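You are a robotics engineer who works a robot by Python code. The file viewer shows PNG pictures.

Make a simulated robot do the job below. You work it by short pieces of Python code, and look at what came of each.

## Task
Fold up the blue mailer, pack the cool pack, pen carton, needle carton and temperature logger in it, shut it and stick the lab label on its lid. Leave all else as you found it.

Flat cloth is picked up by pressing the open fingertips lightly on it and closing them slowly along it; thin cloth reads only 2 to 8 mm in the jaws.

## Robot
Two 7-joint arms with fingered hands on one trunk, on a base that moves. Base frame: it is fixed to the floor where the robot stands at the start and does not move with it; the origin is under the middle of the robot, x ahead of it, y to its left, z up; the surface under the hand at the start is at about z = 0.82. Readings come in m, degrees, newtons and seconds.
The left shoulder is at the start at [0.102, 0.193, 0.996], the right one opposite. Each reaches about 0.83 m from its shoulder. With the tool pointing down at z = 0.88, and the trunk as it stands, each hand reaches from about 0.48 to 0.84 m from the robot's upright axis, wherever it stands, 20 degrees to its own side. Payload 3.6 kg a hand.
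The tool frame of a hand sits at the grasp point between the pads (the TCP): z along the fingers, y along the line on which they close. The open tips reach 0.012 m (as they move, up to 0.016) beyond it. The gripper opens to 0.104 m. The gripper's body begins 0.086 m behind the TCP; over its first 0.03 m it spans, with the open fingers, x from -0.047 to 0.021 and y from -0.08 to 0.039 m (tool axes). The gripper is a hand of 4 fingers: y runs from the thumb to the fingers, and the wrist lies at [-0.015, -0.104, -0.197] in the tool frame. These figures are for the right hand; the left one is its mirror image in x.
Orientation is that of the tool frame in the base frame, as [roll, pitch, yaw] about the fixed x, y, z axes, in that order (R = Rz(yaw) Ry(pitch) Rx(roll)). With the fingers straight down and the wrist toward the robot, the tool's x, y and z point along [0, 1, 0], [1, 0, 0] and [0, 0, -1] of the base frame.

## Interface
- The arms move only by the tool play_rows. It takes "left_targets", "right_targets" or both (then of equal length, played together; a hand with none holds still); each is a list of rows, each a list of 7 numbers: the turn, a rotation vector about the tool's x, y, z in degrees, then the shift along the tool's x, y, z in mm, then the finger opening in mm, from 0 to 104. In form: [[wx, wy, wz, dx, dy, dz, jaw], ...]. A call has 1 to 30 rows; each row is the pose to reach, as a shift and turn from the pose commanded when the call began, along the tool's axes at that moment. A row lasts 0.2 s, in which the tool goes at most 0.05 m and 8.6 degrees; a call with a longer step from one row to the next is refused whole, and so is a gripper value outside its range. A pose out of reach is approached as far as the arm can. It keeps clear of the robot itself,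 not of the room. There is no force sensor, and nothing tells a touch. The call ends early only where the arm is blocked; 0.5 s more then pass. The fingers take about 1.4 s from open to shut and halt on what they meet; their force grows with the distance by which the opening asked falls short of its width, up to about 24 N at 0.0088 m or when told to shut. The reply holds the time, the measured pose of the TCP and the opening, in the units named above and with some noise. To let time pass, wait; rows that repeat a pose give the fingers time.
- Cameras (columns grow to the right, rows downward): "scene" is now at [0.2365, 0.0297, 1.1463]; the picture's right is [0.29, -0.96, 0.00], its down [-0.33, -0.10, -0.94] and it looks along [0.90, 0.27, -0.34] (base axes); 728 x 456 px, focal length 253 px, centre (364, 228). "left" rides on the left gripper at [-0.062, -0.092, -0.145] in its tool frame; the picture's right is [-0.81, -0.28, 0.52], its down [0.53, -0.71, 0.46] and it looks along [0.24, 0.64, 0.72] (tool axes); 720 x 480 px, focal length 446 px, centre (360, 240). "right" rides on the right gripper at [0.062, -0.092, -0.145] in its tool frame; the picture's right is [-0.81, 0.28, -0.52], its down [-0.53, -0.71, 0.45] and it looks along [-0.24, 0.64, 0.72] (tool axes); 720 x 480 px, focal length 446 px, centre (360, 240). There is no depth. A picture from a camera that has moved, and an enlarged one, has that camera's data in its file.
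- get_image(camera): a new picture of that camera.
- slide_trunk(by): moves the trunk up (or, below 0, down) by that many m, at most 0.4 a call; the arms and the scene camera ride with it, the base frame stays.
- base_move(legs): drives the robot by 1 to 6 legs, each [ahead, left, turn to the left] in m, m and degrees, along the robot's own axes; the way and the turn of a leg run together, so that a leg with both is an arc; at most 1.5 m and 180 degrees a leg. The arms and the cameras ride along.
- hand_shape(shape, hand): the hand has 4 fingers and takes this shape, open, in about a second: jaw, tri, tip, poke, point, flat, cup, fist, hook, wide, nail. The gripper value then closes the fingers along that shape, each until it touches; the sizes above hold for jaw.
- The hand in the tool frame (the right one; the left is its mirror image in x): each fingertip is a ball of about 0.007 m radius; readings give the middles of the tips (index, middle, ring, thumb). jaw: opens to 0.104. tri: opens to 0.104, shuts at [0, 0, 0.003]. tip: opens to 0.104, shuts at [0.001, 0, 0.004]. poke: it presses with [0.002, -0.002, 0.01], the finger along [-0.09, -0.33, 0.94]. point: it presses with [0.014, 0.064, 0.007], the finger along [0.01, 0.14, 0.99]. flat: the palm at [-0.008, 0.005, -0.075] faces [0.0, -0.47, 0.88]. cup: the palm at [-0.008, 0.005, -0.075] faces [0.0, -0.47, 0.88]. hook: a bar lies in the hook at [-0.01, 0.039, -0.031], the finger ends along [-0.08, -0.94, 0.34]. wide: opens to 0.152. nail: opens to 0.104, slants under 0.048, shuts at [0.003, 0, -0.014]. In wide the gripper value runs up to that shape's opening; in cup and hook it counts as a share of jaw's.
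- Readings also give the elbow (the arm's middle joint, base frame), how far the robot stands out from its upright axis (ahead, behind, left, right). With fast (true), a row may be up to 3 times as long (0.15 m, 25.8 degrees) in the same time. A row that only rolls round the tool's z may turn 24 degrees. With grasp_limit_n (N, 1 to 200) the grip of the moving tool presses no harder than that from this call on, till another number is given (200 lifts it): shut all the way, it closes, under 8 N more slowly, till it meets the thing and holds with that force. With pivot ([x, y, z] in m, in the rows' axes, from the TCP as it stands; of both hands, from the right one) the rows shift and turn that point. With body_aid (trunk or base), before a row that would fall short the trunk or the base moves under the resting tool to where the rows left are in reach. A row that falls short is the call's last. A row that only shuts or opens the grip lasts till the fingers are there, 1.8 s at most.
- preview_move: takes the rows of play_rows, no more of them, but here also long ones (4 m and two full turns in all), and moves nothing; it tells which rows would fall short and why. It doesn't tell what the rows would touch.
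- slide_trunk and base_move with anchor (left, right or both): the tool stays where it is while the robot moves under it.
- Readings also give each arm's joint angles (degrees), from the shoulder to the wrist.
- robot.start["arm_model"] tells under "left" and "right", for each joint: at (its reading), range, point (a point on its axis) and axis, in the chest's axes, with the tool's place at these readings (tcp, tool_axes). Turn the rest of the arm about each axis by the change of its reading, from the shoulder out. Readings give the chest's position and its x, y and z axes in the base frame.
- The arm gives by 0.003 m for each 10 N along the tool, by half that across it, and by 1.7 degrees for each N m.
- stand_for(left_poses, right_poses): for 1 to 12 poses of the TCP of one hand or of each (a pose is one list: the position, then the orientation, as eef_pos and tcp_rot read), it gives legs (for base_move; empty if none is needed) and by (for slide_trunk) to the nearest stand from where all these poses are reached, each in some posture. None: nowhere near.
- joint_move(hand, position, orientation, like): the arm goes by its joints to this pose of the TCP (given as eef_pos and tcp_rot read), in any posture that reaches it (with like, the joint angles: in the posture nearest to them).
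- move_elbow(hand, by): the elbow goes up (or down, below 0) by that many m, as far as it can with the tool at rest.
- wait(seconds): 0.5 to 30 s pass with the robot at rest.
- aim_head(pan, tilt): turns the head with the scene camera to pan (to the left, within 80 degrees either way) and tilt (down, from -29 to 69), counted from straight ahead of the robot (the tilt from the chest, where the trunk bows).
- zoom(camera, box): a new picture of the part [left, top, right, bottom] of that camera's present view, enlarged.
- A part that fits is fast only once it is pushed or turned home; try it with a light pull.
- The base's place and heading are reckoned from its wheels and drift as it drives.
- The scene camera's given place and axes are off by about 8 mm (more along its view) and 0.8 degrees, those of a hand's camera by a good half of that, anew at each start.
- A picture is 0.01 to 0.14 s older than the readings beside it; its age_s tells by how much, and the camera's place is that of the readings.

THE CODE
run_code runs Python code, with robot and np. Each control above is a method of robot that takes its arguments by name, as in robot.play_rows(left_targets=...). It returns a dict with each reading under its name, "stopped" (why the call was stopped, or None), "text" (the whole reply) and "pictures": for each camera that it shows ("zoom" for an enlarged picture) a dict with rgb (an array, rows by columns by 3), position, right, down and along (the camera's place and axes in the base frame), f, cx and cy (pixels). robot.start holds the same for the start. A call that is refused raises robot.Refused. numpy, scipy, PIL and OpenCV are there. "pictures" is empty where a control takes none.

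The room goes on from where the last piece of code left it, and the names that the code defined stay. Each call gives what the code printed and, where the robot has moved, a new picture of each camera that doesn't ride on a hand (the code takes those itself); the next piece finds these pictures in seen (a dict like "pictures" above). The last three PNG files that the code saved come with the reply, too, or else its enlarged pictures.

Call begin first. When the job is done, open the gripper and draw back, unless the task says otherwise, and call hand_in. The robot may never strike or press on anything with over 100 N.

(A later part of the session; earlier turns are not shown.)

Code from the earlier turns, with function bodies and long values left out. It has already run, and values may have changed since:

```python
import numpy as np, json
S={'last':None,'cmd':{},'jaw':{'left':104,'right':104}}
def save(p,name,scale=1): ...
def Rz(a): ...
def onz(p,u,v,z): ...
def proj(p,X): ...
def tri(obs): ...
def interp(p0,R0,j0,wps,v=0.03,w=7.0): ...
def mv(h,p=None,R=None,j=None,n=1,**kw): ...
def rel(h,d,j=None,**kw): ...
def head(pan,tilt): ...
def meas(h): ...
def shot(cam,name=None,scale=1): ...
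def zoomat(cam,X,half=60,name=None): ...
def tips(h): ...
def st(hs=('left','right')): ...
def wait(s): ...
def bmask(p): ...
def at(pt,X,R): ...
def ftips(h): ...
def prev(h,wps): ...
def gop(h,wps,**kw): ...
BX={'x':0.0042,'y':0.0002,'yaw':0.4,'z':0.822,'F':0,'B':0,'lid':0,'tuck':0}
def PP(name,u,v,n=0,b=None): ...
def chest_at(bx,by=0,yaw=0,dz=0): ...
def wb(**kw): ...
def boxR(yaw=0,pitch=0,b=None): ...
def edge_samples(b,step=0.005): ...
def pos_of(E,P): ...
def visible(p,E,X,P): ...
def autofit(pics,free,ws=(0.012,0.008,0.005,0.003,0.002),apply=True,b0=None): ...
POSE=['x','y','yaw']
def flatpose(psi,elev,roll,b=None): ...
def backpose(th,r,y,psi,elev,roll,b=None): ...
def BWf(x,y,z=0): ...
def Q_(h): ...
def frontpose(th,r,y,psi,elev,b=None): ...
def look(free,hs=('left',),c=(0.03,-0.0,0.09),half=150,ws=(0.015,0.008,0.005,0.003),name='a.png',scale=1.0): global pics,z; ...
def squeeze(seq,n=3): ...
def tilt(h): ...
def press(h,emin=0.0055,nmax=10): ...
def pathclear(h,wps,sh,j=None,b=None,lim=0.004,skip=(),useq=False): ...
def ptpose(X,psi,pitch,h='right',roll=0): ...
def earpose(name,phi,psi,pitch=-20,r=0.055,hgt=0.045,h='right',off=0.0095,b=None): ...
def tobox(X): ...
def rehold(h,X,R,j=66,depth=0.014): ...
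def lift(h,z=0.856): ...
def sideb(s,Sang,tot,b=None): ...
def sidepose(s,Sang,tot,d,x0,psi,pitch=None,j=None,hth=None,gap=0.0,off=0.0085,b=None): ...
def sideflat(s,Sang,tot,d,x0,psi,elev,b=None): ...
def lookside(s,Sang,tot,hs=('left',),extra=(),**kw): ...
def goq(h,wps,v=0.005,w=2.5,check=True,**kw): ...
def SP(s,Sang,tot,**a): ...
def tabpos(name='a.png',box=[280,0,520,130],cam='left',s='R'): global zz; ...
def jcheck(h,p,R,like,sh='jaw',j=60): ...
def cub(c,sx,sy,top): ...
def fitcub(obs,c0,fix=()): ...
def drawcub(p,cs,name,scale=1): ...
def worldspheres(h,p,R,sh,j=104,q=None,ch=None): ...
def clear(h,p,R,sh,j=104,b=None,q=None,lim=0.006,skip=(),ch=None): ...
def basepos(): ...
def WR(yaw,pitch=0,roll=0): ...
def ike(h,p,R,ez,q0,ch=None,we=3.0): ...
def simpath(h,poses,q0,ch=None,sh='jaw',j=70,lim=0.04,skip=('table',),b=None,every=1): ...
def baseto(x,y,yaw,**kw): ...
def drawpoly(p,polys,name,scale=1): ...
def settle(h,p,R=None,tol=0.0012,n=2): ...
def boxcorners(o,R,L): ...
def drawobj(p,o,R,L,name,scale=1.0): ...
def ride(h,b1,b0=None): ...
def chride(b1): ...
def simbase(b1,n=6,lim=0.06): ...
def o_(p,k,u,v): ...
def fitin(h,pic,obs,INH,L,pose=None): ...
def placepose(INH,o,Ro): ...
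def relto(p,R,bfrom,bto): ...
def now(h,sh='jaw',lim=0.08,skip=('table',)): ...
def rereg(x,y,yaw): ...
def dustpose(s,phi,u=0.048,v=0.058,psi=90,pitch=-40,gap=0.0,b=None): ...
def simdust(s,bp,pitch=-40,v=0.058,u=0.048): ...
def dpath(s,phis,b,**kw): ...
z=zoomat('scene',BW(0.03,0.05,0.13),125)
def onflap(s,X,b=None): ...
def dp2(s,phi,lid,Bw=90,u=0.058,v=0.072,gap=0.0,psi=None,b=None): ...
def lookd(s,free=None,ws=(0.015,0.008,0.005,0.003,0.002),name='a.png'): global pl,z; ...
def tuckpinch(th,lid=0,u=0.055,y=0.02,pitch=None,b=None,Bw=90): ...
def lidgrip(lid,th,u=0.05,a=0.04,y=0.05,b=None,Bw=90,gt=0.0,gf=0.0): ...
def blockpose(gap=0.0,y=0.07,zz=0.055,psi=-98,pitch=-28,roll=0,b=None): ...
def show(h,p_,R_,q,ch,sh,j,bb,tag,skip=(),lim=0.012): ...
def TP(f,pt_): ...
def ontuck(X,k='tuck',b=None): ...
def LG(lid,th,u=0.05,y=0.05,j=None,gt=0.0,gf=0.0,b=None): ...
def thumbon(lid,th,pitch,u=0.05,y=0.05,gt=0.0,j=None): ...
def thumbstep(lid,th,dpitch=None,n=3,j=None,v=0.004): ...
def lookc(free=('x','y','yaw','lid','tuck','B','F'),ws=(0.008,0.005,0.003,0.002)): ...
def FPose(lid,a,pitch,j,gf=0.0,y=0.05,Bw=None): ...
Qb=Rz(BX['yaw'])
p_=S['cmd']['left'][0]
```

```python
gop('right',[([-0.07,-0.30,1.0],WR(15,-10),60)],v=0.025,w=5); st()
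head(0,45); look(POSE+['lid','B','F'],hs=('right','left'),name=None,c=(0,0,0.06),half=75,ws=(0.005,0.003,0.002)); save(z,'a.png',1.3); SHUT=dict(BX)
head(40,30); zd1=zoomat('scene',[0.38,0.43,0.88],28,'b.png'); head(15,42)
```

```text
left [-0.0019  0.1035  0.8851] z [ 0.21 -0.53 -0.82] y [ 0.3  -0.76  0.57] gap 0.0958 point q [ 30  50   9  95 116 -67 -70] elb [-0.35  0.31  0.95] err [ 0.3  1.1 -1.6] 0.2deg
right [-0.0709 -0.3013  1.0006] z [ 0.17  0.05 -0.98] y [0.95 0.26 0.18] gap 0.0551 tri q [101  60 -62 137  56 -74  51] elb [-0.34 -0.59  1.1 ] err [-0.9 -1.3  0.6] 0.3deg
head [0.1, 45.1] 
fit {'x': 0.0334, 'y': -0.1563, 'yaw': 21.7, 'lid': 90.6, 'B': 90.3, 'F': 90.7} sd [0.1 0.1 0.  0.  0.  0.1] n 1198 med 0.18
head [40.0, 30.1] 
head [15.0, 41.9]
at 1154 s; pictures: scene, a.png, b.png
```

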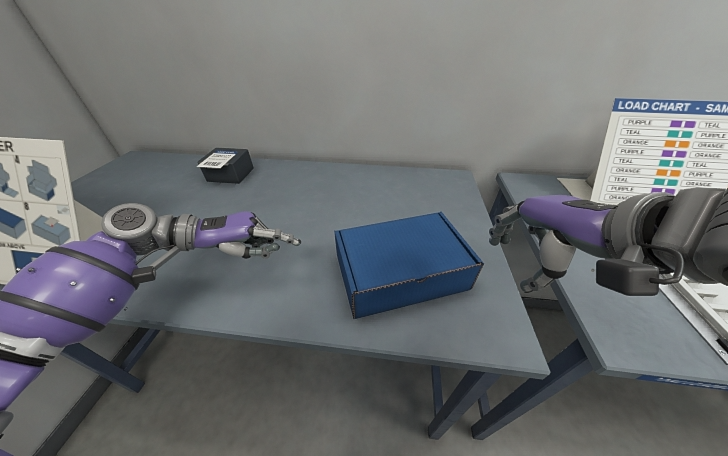

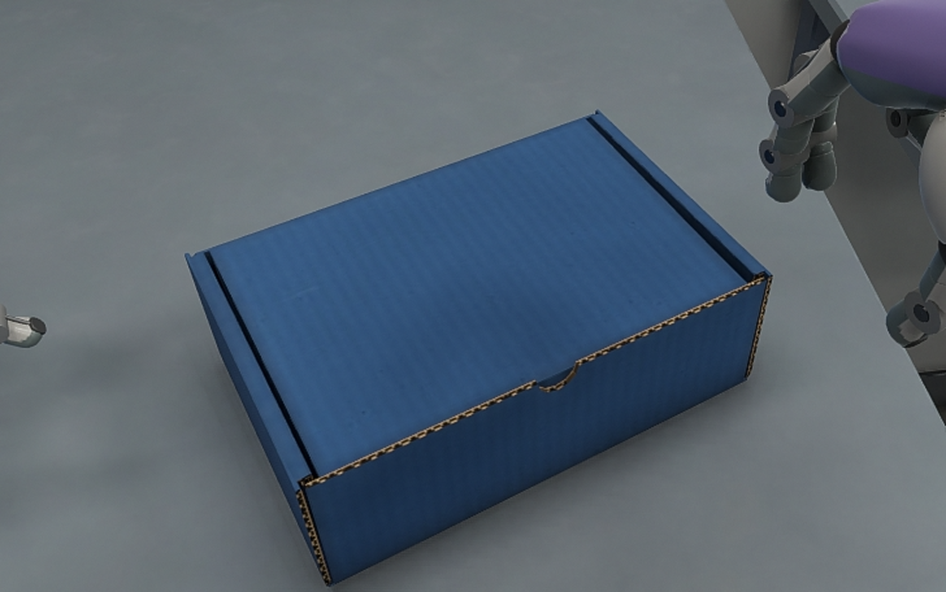

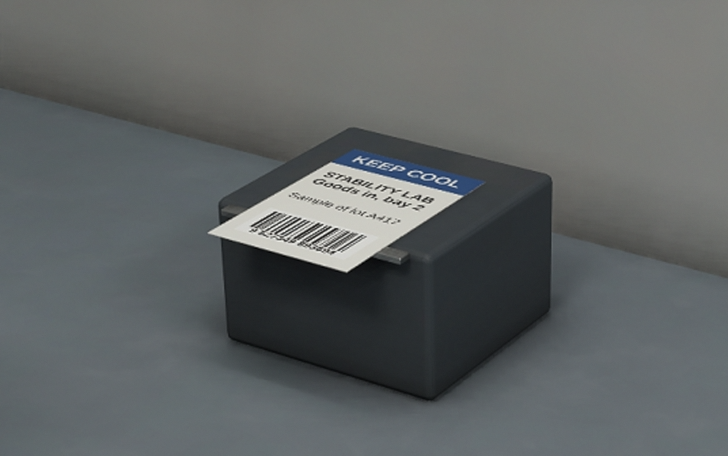

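```python
for zz_ in (0.885,0.89,0.895): print(zz_,[onz(zd1,*uv,zz_).round(3).tolist() for uv in ((207,234),(347,272),(485,183),(355,149))])
print('foot',onz(zd1,228,339,0.821),onz(zd1,431,402,0.821),onz(zd1,552,311,0.821))
b5=(-0.50,0.25,28); ch=chest_at(*b5,dz=-0.03)
for yw,pt in ((-3,-58),(-3,-50),(10,-58)):
    q=show('right',np.array([0.325,0.425,0.893]),WR(yw,pt),[85,30,-60,90,0,-50,50],ch,'jaw',20,BX,'pinch',lim=0.07)
    q=show('right',np.array([0.22,0.425,0.92]),WR(yw,pt),q,ch,'jaw',20,BX,'back ',lim=0.07)
gop('left',[([-0.05,0.16,0.98],WR(-35,-20),104)],v=0.025,w=6); st('left')
for b_ in ((-0.68,-0.1,-9),(-0.68,0.22,28)): print([ride(h,b_)[0].round(2) for h in ('left','right')])
print([ride(h,b5)[0].round(2) for h in ('left','right')],[dict(list(clear(h,*ride(h,b5),'jaw',70,q=Q_(h),ch=chride(b5),lim=0.1).items())[:3]) for h in ('left','right')])
```

```text
0.885 [[0.333, 0.488, 0.885], [0.335, 0.41, 0.885], [0.451, 0.41, 0.885], [0.452, 0.488, 0.885]]
0.89 [[0.325, 0.481, 0.89], [0.326, 0.404, 0.89], [0.441, 0.404, 0.89], [0.443, 0.481, 0.89]]
0.895 [[0.317, 0.474, 0.895], [0.318, 0.398, 0.895], [0.431, 0.398, 0.895], [0.433, 0.474, 0.895]]
foot [0.3502 0.494  0.821 ] [0.35   0.3766 0.821 ] [0.4583 0.3754 0.821 ]
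pinch [0.325 0.425 0.893] [ 91  15 -61  49 -44 -61 100] e0 el [-0.07  0.2   0.96] wr [0.1  0.42 0.91] d0.57 {'disp:indextip': 4, 'disp:middletip': 4, 'disp:ringtip': 9, 'disp:index': 18, 'disp:middle': 18}
back  [0.22  0.425 0.92 ] [ 82  23 -61  85 -42 -81  85] e0 el [-0.08  0.14  0.92] wr [-0.    0.42  0.94] d0.48 {'card:wrist': 10, 'card:cam': 39, 'card:forearm': 42, 'table:forearm': 49}
pinch [0.325 0.425 0.893] [ 93  16 -60  53 -32 -61  91] e0 el [-0.07  0.19  0.97] wr [0.11 0.42 0.94] d0.56 {'disp:indextip': 2, 'disp:middletip': 2, 'disp:ringtip': 7, 'disp:middle': 15, 'disp:index': 15}
back  [0.22  0.425 0.92 ] [ 85  23 -60  87 -31 -83  80] e0 el [-0.07  0.14  0.94] wr [0.   0.42 0.97] d0.48 {'card:wrist': 8, 'card:cam': 28, 'card:forearm': 42, 'table:forearm': 62}
pinch [0.325 0.425 0.893] [ 83  21 -50  60 -50 -44  96] e0 el [-0.08  0.15  0.93] wr [0.11 0.37 0.91] d0.55 {'disp:middletip': 3, 'disp:indextip': 5, 'disp:ringtip': 6, 'disp:middle': 17, 'disp:index': 19}
back  [0.22  0.425 0.92 ] [ 74  28 -50  92 -42 -63  80] e0 el [-0.1  0.1  0.9] wr [0.   0.37 0.94] d0.46 {'table:forearm': 26, 'card:cam': 31, 'table:upper': 54, 'card:wrist': 60}
left [-0.0504  0.1607  0.9807] z [ 0.28 -0.2  -0.94] y [ 0.77 -0.54  0.35] gap 0.0958 point q [ -2  59  48 129  86 -58 -11] elb [-0.43  0.35  1.02] err [-0.4  0.7  0.7] 0.2deg
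[array([-0.21,  0.17,  0.98]), array([-0.24, -0.29,  1.  ])]
[array([-0.47,  0.72,  0.98]), array([-0.21,  0.33,  1.  ])]
[array([-0.29,  0.75,  0.98]), array([-0.03,  0.36,  1.  ])] [{}, {'card:indextip': 69, 'card:index': 70, 'card:middle': 75}]
at 1156 s; pictures: scene
```

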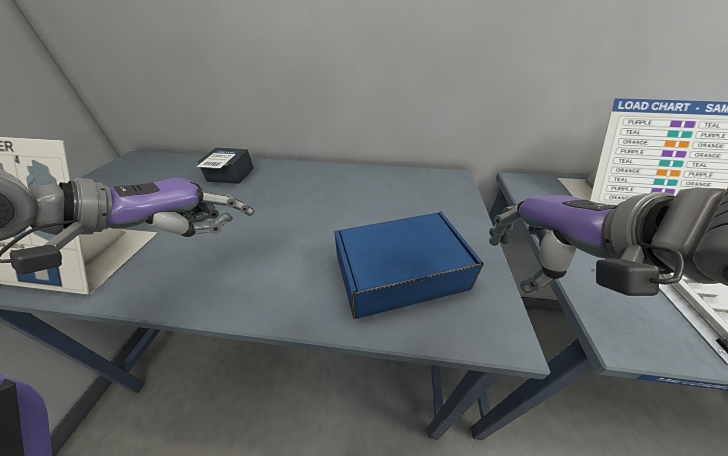

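```python
gop('right',[([-0.05,-0.44,1.0],WR(0,-15),60)],v=0.025,w=5)
baseto(-0.70,-0.1,-9); baseto(-0.70,0.20,-9); baseto(-0.69,0.21,28); st()
b5=(-0.47,0.24,28); simbase(b5,n=4,lim=0.1)
```

```text
base at [-0.7   -0.099] -9.339744292015599  None
base at [-0.7015  0.1986] -8.839744292015599  None
base at [-0.6928  0.2162] 27.6602557079844  None
left [-0.4754  0.7083  0.9799] z [ 0.34  0.01 -0.94] y [0.94 0.02 0.34] gap 0.0958 point q [ -2  59  48 129  86 -58 -12] elb [-0.89  0.64  1.02] err [0. 0. 0.] 0.0deg
right [-0.1181  0.2244  0.9995] z [ 0.21  0.16 -0.97] y [0.77 0.58 0.26] gap 0.0597 tri q [ 93  79 -58 130  53 -60  49] elb [-0.32 -0.15  1.12] err [0. 0. 0.] 0.0deg
[-0.69  0.22 27.66] [([-0.48, 0.71, 0.98], {}), ([-0.12, 0.22, 1.0], {})]
[-0.62  0.22 27.77] [([-0.4, 0.72, 0.98], {}), ([-0.04, 0.23, 1.0], {})]
[-0.54  0.23 27.89] [([-0.33, 0.73, 0.98], {}), ([0.03, 0.24, 1.0], {})]
[-0.47  0.24 28.  ] [([-0.26, 0.73, 0.98], {}), ([0.1, 0.25, 1.0], {})]
at 1166 s; pictures: scene
```

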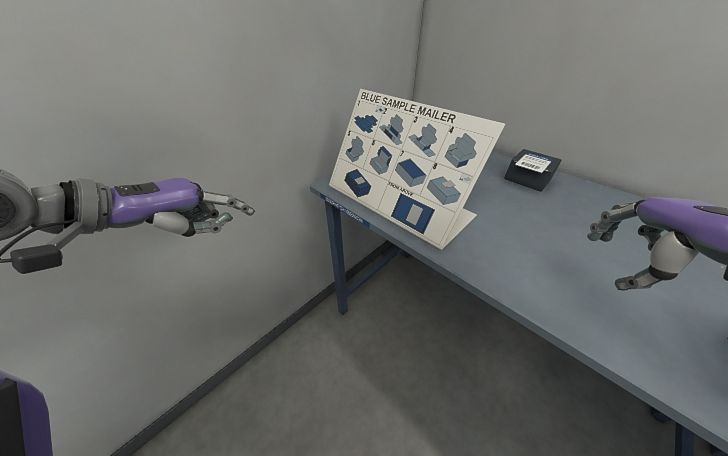

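```python
baseto(*b5); st(); head(-15,35)
zs1=zoomat('scene',[0.38,0.435,0.88],32,'a.png')
W_=[([0.20,0.27,0.95],WR(25,-35),40),([0.24,0.30,0.90],WR(20,-55),40)]
print(prev('right',W_),pathclear('right',W_,'jaw',lim=0.03,useq=True))
gop('right',W_[:1],v=0.02,w=5); pr1=shot('right'); zr1=zoomat('right',[0.38,0.435,0.88],110,'b.png')
gop('right',W_[1:],v=0.02,w=5); st('right'); now('right',skip=()); pr2=shot('right','c.png',1.3); zr2=zoomat('right',[0.38,0.435,0.88],120)
```

```text
base at [-0.4651  0.2404] 27.860255707984404  None
left [-0.2522  0.735   0.9794] z [ 0.34  0.01 -0.94] y [0.94 0.03 0.34] gap 0.0958 point q [ -2  59  48 129  86 -58 -12] elb [-0.67  0.66  1.02] err [0. 0. 0.] 0.0deg
right [0.1051 0.2513 1.0013] z [ 0.21  0.16 -0.97] y [0.77 0.58 0.26] gap 0.0597 tri q [ 93  79 -58 130  53 -60  49] elb [-0.1  -0.12  1.13] err [0. 0. 0.] 0.0deg
head [-14.9, 34.9] 
[7 rows] every row is in reach {'TL:forearm': (24, 15), 'SL:forearm': (25, 15), 'IL:forearm': (27, 15), 'F:forearm': (29, 15)}
right [0.24   0.3015 0.8994] z [ 0.77  0.28 -0.57] y [0.54 0.19 0.82] gap 0.041 tri q [ 64  53 -57 101 -43 -50 103] elb [-0.08 -0.04  0.98] err [-0.   1.5 -0.6] 0.3deg
right clear {'TL:forearm': 23, 'SL:forearm': 23, 'IL:forearm': 25, 'F:forearm': 27}
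at 1172 s; pictures: scene, a.png, b.png, c.png
```

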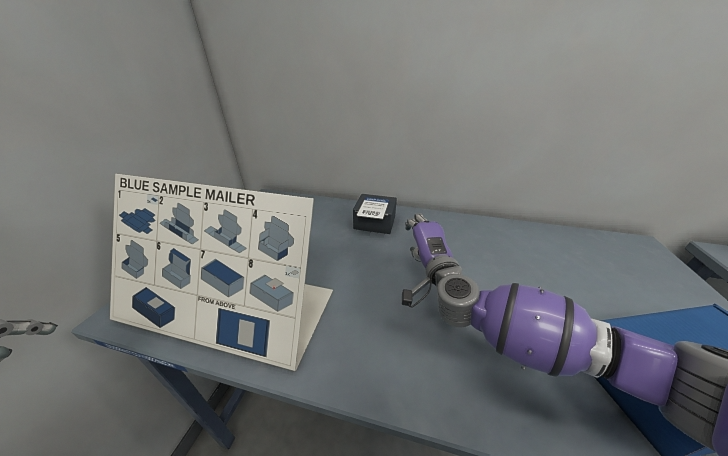

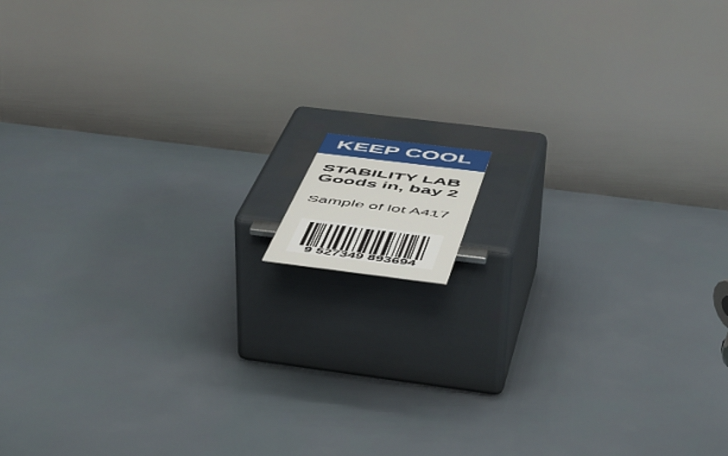

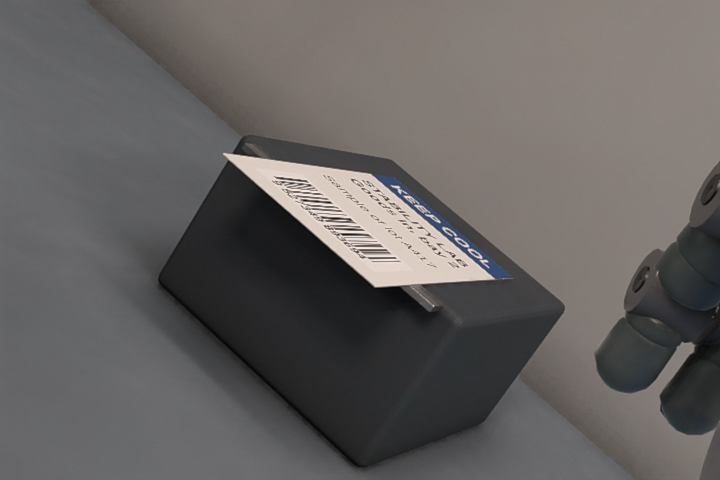

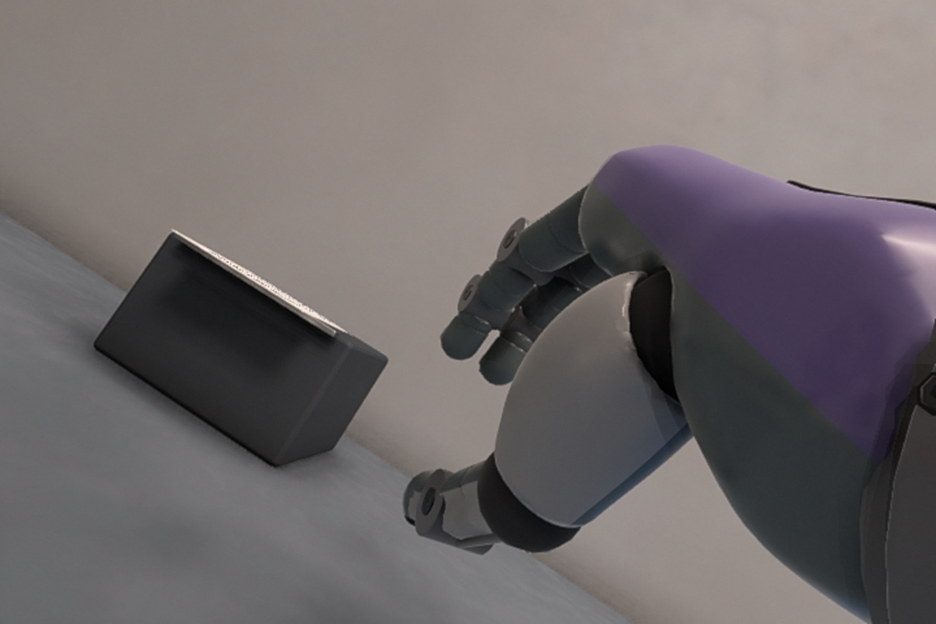

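```python
LC={'nl':tri([(zs1,262,261),(zr1,223,154)]),'nr':tri([(zs1,447,284),(zr1,375,287)]),'fr':tri([(zs1,491,151),(zr1,513,279)]),'fl':tri([(zs1,327,133),(zr1,389,178)])}
for k,v in LC.items(): print(k,v)
print('bar right',tri([(zs1,486,262),(zr1,437,311)]),'foot r',tri([(zs1,503,396),(zr1,361,468),(pr2,277/1.3,468/1.3)]),'foot l',tri([(zs1,239,358),(zr1,158,282),(pr2,94/1.3,346/1.3)]))
print(proj(pr2,np.array([v[0] for v in LC.values()]))*1.3)
save(zr2,'a.png',1.4); print(proj(zr2,np.array([v[0] for v in LC.values()]))*1.4)
```

```text
nl (array([0.3213, 0.4678, 0.8936]), [np.float64(0.3), np.float64(0.3)])
nr (array([0.3219, 0.3916, 0.8931]), [np.float64(0.5), np.float64(0.5)])
fr (array([0.4404, 0.3916, 0.8917]), [np.float64(0.5), np.float64(0.5)])
fl (array([0.4358, 0.4675, 0.8932]), [np.float64(1.5), np.float64(1.5)])
bar right (array([0.3487, 0.3791, 0.89  ]), [np.float64(0.4), np.float64(0.4)]) foot r (array([0.3493, 0.3687, 0.8223]), [np.float64(0.5), np.float64(0.5), np.float64(0.5)]) foot l (array([0.3527, 0.487 , 0.8213]), [np.float64(0.6), np.float64(1.5), np.float64(1.0)])
[[170.4853 234.1596]
 [301.1941 316.6224]
 [355.4146 343.1173]
 [261.245  282.5524]]
[[316.8709 171.1625]
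 [598.366  348.7549]
 [715.1354 405.8144]
 [512.3315 275.3815]]
at 1172 s; pictures: a.png
```

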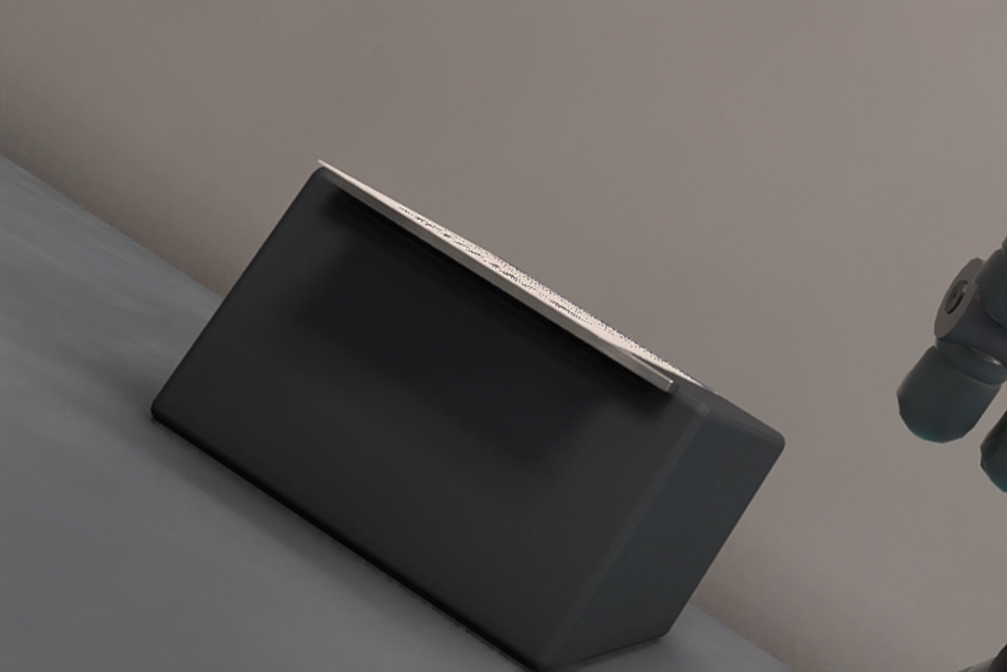

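```python
DISP=[np.array([0.349,0.369,0.82]),np.array([0.458,0.488,0.892])]
Rg=WR(4,-64); C=np.array([0.335,0.4297,0.8935]); pg=at([0,0,0.0033],C,Rg)
W_=[([0.275,0.36,0.90],WR(14,-60),26),(pg+[-0.038,-0.003,0],Rg,26)]
print(prev('right',W_+[(pg,Rg,26)])); q=simpath('right',[x[:2] for x in interp(*S['cmd']['right'],0,W_+[(pg,Rg)],0.03,8)],Q_('right'),lim=0.06,skip=(),j=26)
gop('right',W_[:1],v=0.012,w=3); now('right',skip=())
gop('right',W_[1:],v=0.012,w=3); settle('right',W_[1][0]); st('right'); now('right',skip=()); print(tips('right'))
pr=shot('right'); drawpoly(pr,[np.array([v[0] for v in LC.values()])],'b.png',1.3); z=zoomat('scene',[0.28,0.43,0.88],50,'a.png')
```

```text
[8 rows] every row is in reach
[0.25 0.32 0.9 ] [ 66  48 -57  97 -45 -52 101] e0/0 el [-0.08 -0.02  0.97] d0.44 {'TL:forearm': 22, 'SL:forearm': 22, 'IL:forearm': 26, 'eFL:forearm': 28}
[0.26 0.34 0.9 ] [ 68  42 -57  91 -47 -53 101] e0/0 el [-0.08  0.01  0.96] d0.46 {'SL:forearm': 31, 'TL:forearm': 31, 'IL:forearm': 37, 'eFL:forearm': 38}
[0.28 0.36 0.9 ] [ 70  37 -58  85 -50 -54 102] e0/0 el [-0.07  0.04  0.95] d0.48 {'table:forearm': 44, 'table:wrist': 46, 'table:cam': 48, 'SL:forearm': 49}
[0.28 0.38 0.9 ] [ 72  30 -58  79 -53 -57 102] e0/0 el [-0.07  0.07  0.95] d0.50 {'table:forearm': 37, 'table:wrist': 40, 'table:cam': 42, 'disp:middletip': 50}
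[0.29 0.4  0.9 ] [ 74  24 -59  71 -56 -60 103] e0/0 el [-0.07  0.11  0.95] d0.52 {'table:forearm': 32, 'table:wrist': 33, 'table:cam': 36, 'disp:middletip': 44}
[0.29 0.43 0.89] [ 77  17 -60  60 -59 -62 106] e0/0 el [-0.07  0.15  0.95] d0.55 {'table:wrist': 26, 'table:forearm': 27, 'table:cam': 30, 'disp:middletip': 39}
[0.31 0.43 0.89] [ 79  15 -60  54 -60 -60 109] e0/0 el [-0.07  0.17  0.96] d0.56 {'disp:middletip': 22, 'disp:indextip': 24, 'table:wrist': 26, 'disp:ringtip': 26}
[0.33 0.43 0.89] [ 82  12 -61  45 -62 -56 114] e0/0 el [-0.06  0.18  0.97] d0.58 {'disp:middletip': 12, 'disp:indextip': 13, 'disp:ringtip': 16, 'disp:thumbtip': 16}
right clear {'table:forearm': 42, 'table:wrist': 45, 'table:cam': 46, 'SL:forearm': 51}
right [0.2951 0.4265 0.895 ] z [ 0.9   0.06 -0.44] y [0.44 0.03 0.9 ] gap 0.0244 tri q [ 76  16 -58  60 -61 -62 105] elb [-0.07  0.15  0.95] err [ 0.7 -1.1 -0.6] 0.1deg
right clear {'table:wrist': 26, 'table:forearm': 27, 'table:cam': 31, 'disp:middletip': 38}
[[0.3065 0.4363 0.9111]
 [0.3086 0.4183 0.9112]
 [0.2445 0.3973 0.9129]
 [0.2883 0.4262 0.8754]]
at 1176 s; pictures: scene, b.png, a.png
```

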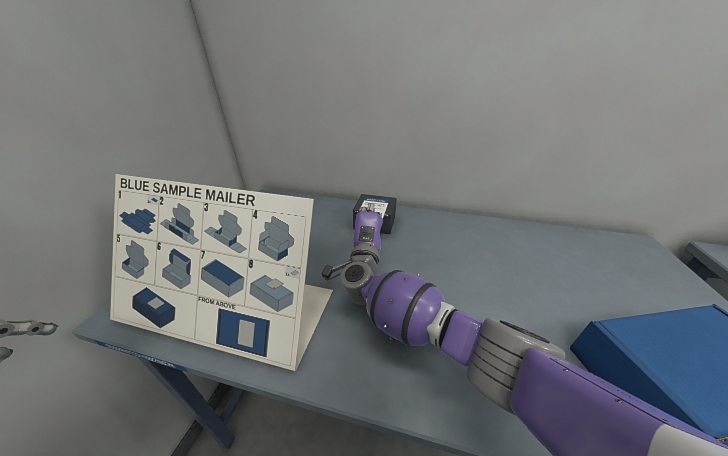

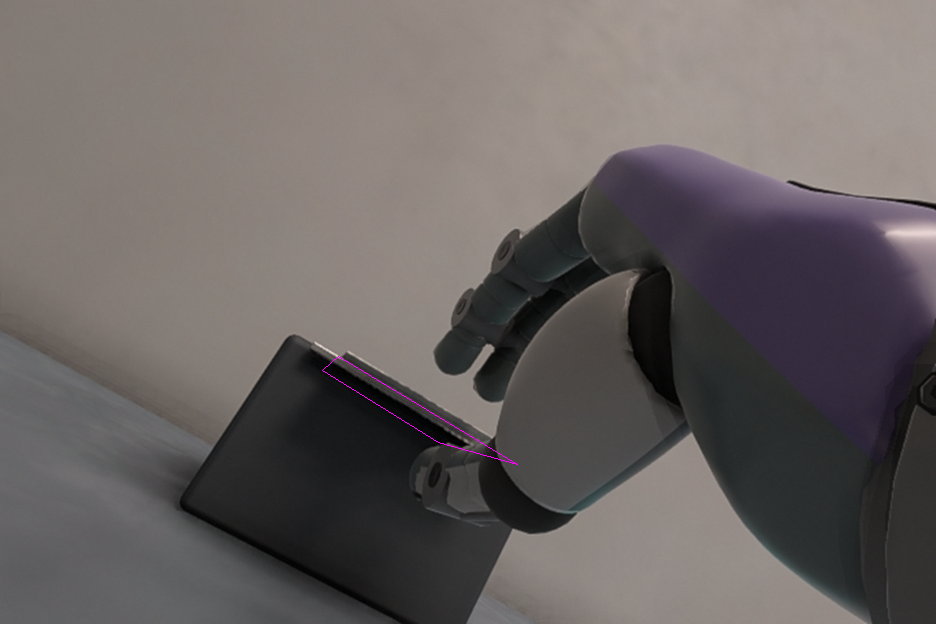

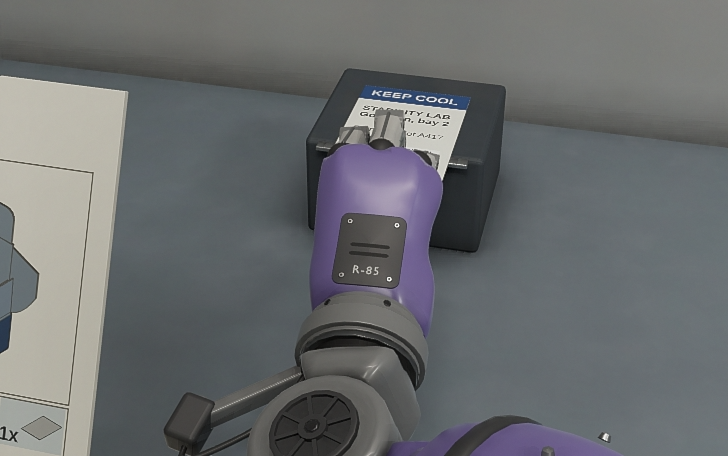

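```python
b=basepos(); baseto(b[0]+0.02,b[1]+0.008,b[2],anchor='right'); S['cmd']['right']=meas('right'); now('right',skip=())
pg=at([0,0,0.0033],C+[0,0,0.0005],Rg)
gop('right',[(pg,Rg,26)],v=0.006,w=2); settle('right',pg); st('right'); print(tips('right')); now('right',skip=())
pr=shot('right'); drawpoly(pr,[np.array([v[0] for v in LC.values()])],'b.png',1.3); z=zoomat('right',C,70,'a.png')
```

```text
base at [-0.4431  0.2468] 28.0602557079844  None
right clear {'table:wrist': 26, 'table:forearm': 26, 'table:cam': 31, 'disp:middletip': 37}
right [0.3319 0.4285 0.8951] z [ 0.9   0.06 -0.44] y [0.44 0.03 0.9 ] gap 0.0244 tri q [ 78  16 -60  56 -60 -60 108] elb [-0.05  0.17  0.96] err [-0.1 -1.  -0.3] 0.3deg
[[0.3433 0.4383 0.9112]
 [0.3453 0.4203 0.9113]
 [0.2812 0.3994 0.913 ]
 [0.3251 0.4281 0.8755]]
right clear {'disp:middletip': 12, 'disp:indextip': 13, 'disp:ringtip': 16, 'disp:thumbtip': 16}
at 1179 s; pictures: scene, b.png, a.png
```

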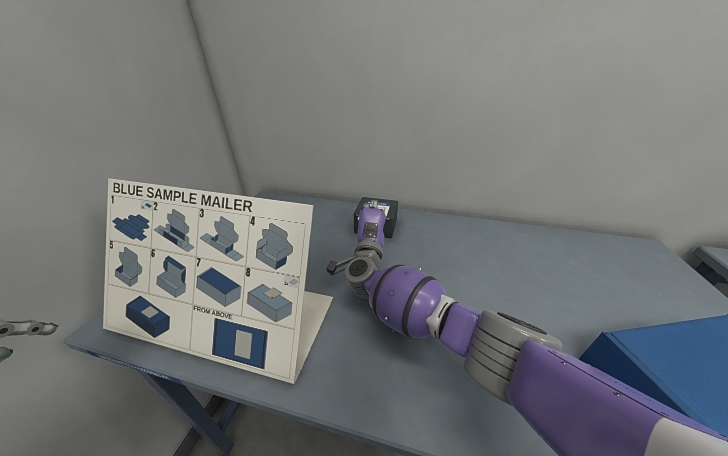

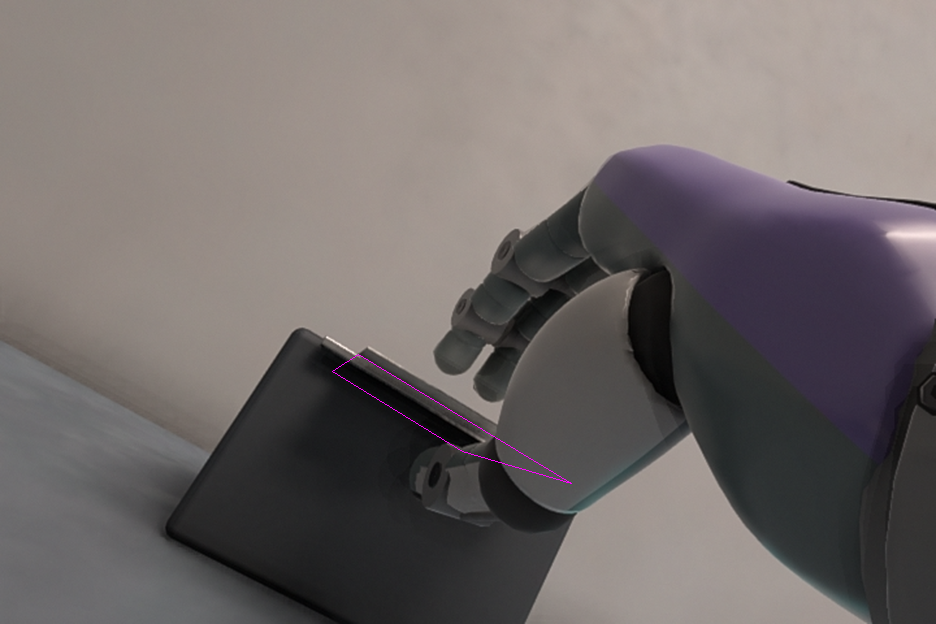

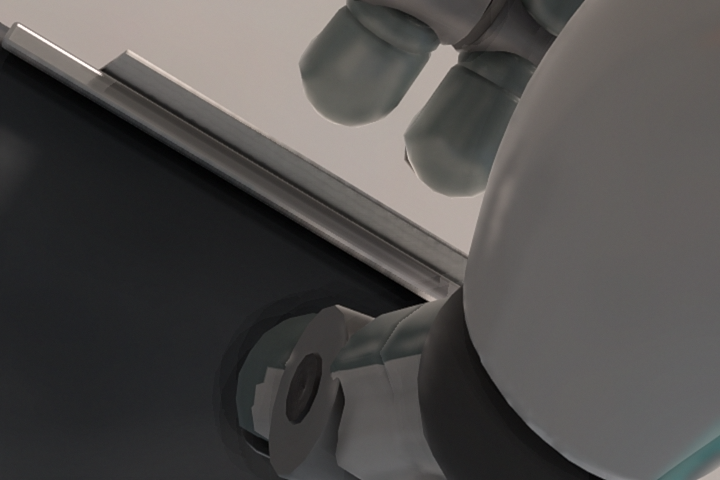

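```python
rel('right',[0.001,0,0.0015]); mv('right',j=0,grasp_limit_n=10); st('right'); print(tips('right'),ftips('right'))
pr=shot('right','b.png',1.3); z=zoomat('scene',[0.36,0.43,0.88],32,'a.png')
```

```text
right [0.333  0.429  0.8967] z [ 0.9   0.06 -0.43] y [0.43 0.03 0.9 ] gap 0.0001 tri q [ 79  16 -60  55 -61 -59 109] elb [-0.05  0.17  0.96] err [-0.1 -0.5 -0.2] 0.3deg
[[0.3394 0.4387 0.8986]
 [0.3397 0.421  0.8996]
 [0.2766 0.3993 0.9164]
 [0.3307 0.4286 0.8881]] [[ 0.0092  0.0048  0.0056]
 [-0.0085  0.0053  0.0043]
 [-0.0258 -0.0076 -0.061 ]
 [-0.0003 -0.0087  0.0017]]
at 1182 s; pictures: scene, b.png, a.png
```

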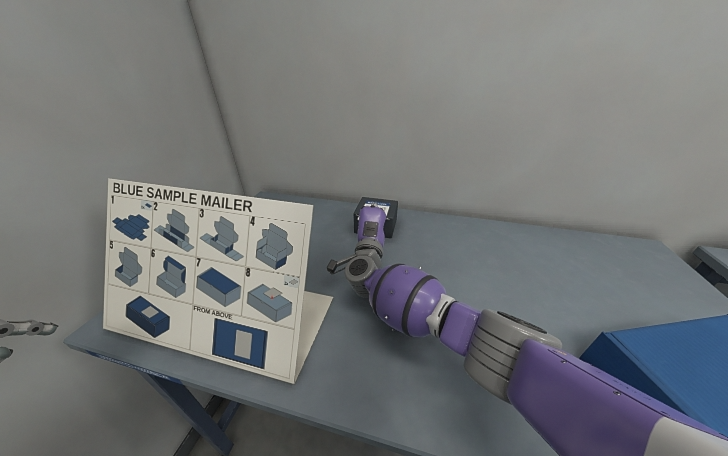

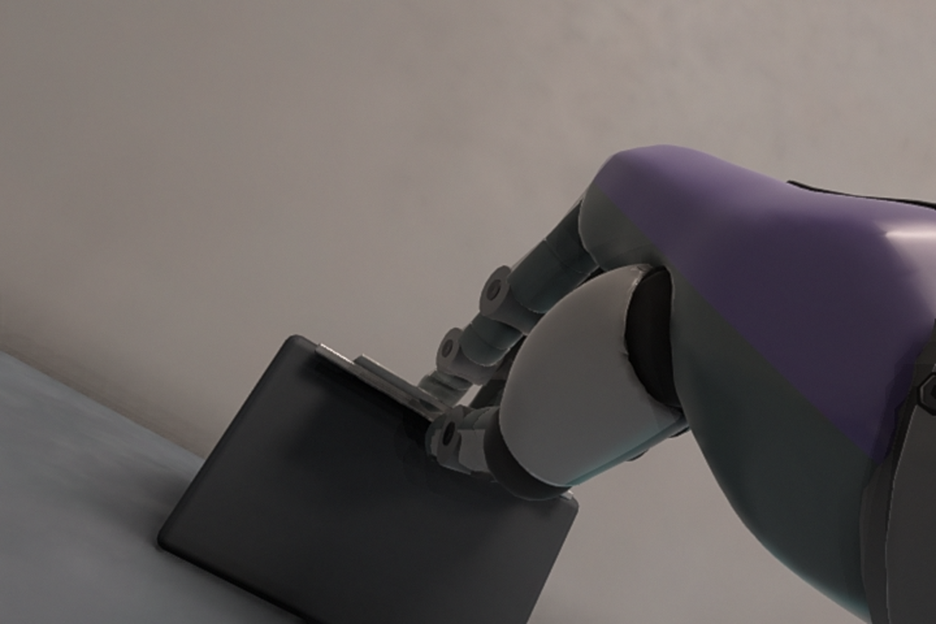

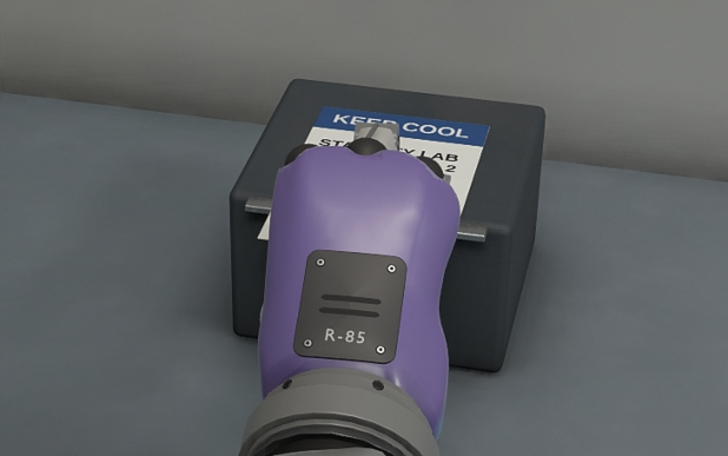

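```python
zA=z
rel('right',[-0.003,0,0.018],v=0.003); st('right'); print(ftips('right'))
pr=shot('right','b.png',1.3); z=zoomat('scene',[0.36,0.43,0.88],32,'a.png')
```

```text
right [0.3295 0.428  0.9134] z [ 0.9   0.06 -0.44] y [0.44 0.03 0.9 ] gap 0.0001 tri q [ 78  18 -58  60 -58 -60 104] elb [-0.05  0.16  0.96] err [-0.5 -1.5 -1.5] 0.2deg
[[ 0.008   0.0045  0.0045]
 [-0.0087  0.0038  0.0031]
 [-0.0258 -0.0042 -0.0658]
 [-0.0003 -0.0087  0.0017]]
at 1184 s; pictures: scene, b.png, a.png
```

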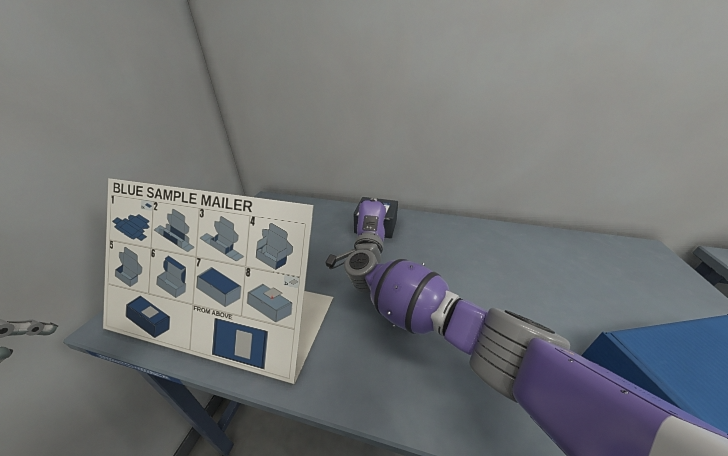

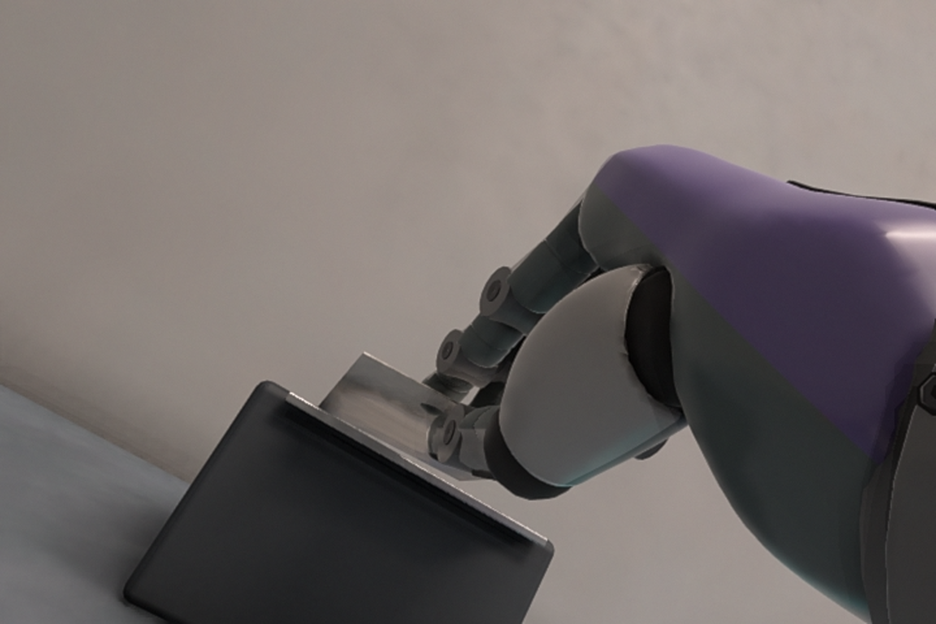

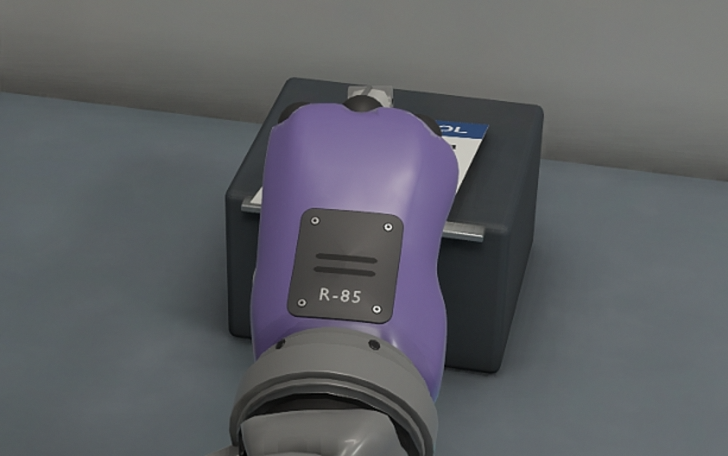

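```python
rel('right',[0.003,0,0.035],v=0.004); st('right'); pr=shot('right','c.png',1)
rel('right',[0.0,-0.005,0.04],v=0.005); st('right'); print(ftips('right')); now('right',skip=())
pr=shot('right','b.png',1.3); z=zoomat('scene',[0.36,0.43,0.92],45,'a.png')
```

```text
right [0.3318 0.4296 0.9509] z [ 0.9   0.06 -0.44] y [0.44 0.03 0.9 ] gap 0.0001 tri q [ 80  19 -56  66 -54 -60  97] elb [-0.04  0.15  0.96] err [-1.3  0.1  1. ] 0.2deg
right [0.3307 0.4244 0.9904] z [ 0.9   0.06 -0.44] y [0.44 0.03 0.9 ] gap 0.0001 tri q [ 81  22 -55  72 -49 -61  90] elb [-0.03  0.14  0.98] err [-2.4 -0.1  0.5] 0.1deg
[[ 0.0072  0.0028  0.0043]
 [-0.0089  0.0051  0.004 ]
 [-0.0258 -0.0042 -0.0658]
 [ 0.0003 -0.0073  0.0019]]
right clear {'card:wrist': 76}
at 1188 s; pictures: scene, c.png, b.png, a.png
```

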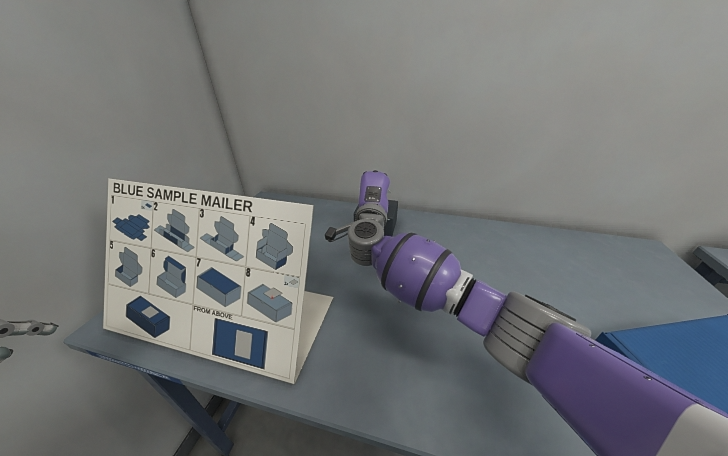

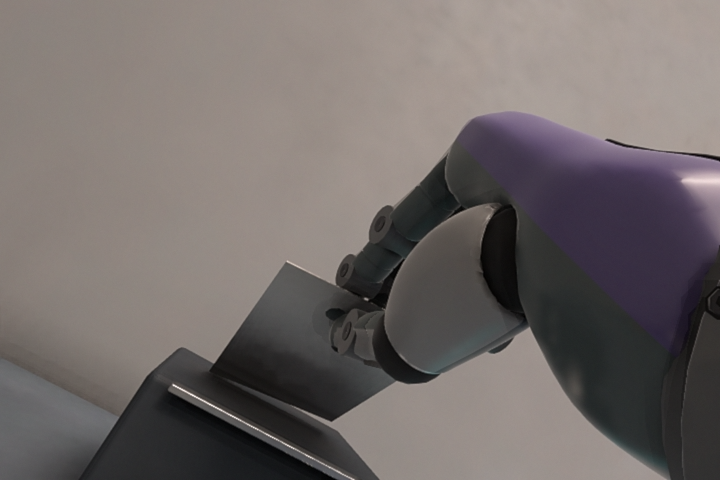

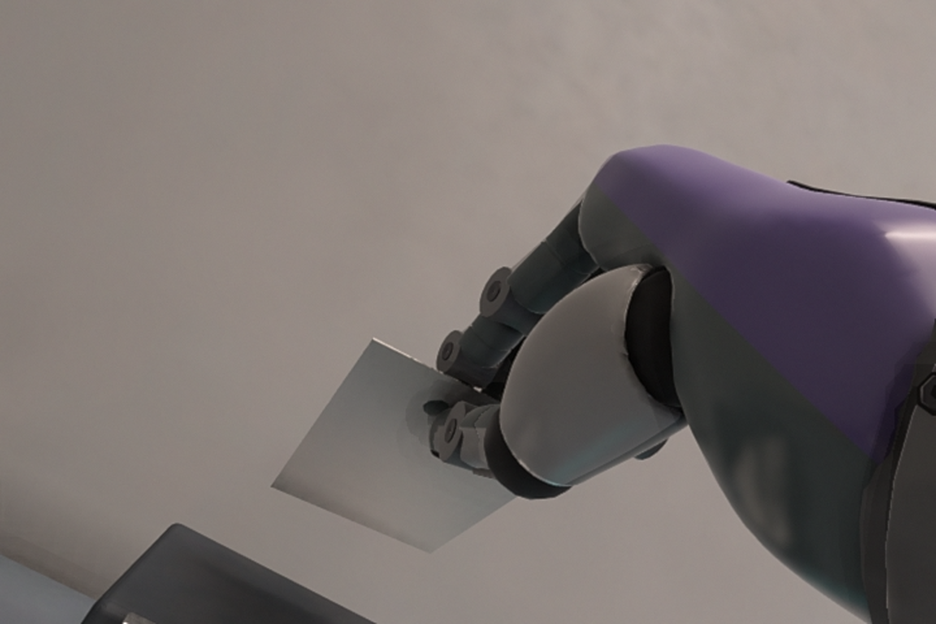

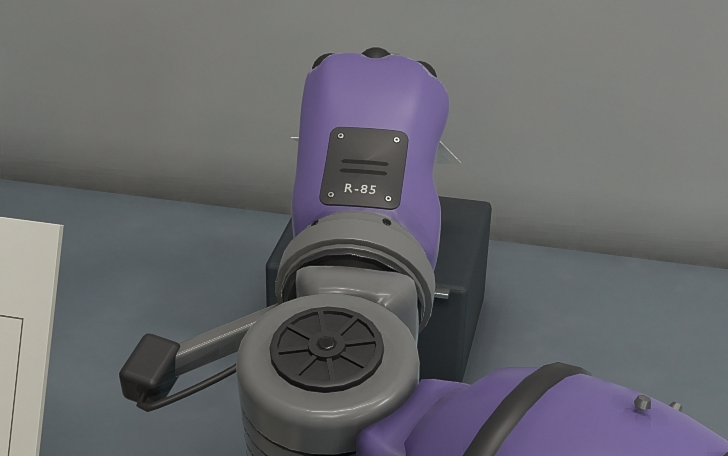

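```python
W_=[([0.31,0.30,1.03],WR(15,-58),0),([0.22,0.20,1.04],WR(30,-52),0)]
print(pathclear('right',W_,'jaw',lim=0.05,useq=True)); gop('right',W_,v=0.015,w=3); st('right'); now('right',skip=())
zchk=zoomat('scene',[0.38,0.435,0.86],32,'b.png'); print('disp foot',onz(zA,499,372,0.821))
simbase((-0.70,0.20,28),n=3,lim=0.06)
baseto(-0.72,0.20,28); baseto(-0.72,0.16,10); baseto(-0.72,-0.19,10); st()
head(-5,42); pr=shot('right','a.png')
```

```text
{}
right [0.219  0.2008 1.039 ] z [ 0.68  0.39 -0.62] y [0.53 0.31 0.79] gap 0.0001 tri q [ 57  91 -42 124 -25 -33 112] elb [-0.12 -0.15  1.15] err [-1.   0.8 -1. ] 0.2deg
right clear {}
disp foot [0.3527 0.3699 0.821 ]
[-0.44  0.25 28.06] [([-0.23, 0.74, 0.98], {}), ([0.22, 0.2, 1.04], {})]
[-0.57  0.22 28.03] [([-0.36, 0.72, 0.98], {}), ([0.09, 0.18, 1.04], {})]
[-0.7  0.2 28. ] [([-0.49, 0.7, 0.98], {}), ([-0.04, 0.15, 1.04], {})]
base at [-0.7226  0.2055] 27.760255707984403  None
base at [-0.717   0.1587] 10.0602557079844  None
base at [-0.7212 -0.1986] 9.660255707984401  None
left [-0.366   0.2106  0.9789] z [ 0.33 -0.1  -0.94] y [ 0.9  -0.26  0.35] gap 0.0958 point q [ -2  59  48 129  86 -58 -11] elb [-0.79  0.27  1.02] err [0. 0. 0.] 0.0deg
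right [-0.1031 -0.4439  1.0396] z [ 0.77  0.16 -0.62] y [0.6  0.13 0.79] gap 0.0001 tri q [ 57  91 -42 124 -25 -33 112] elb [-0.54 -0.68  1.15] err [0. 0. 0.] 0.0deg
head [-4.9, 41.9]
at 1201 s; pictures: scene, b.png, a.png
```

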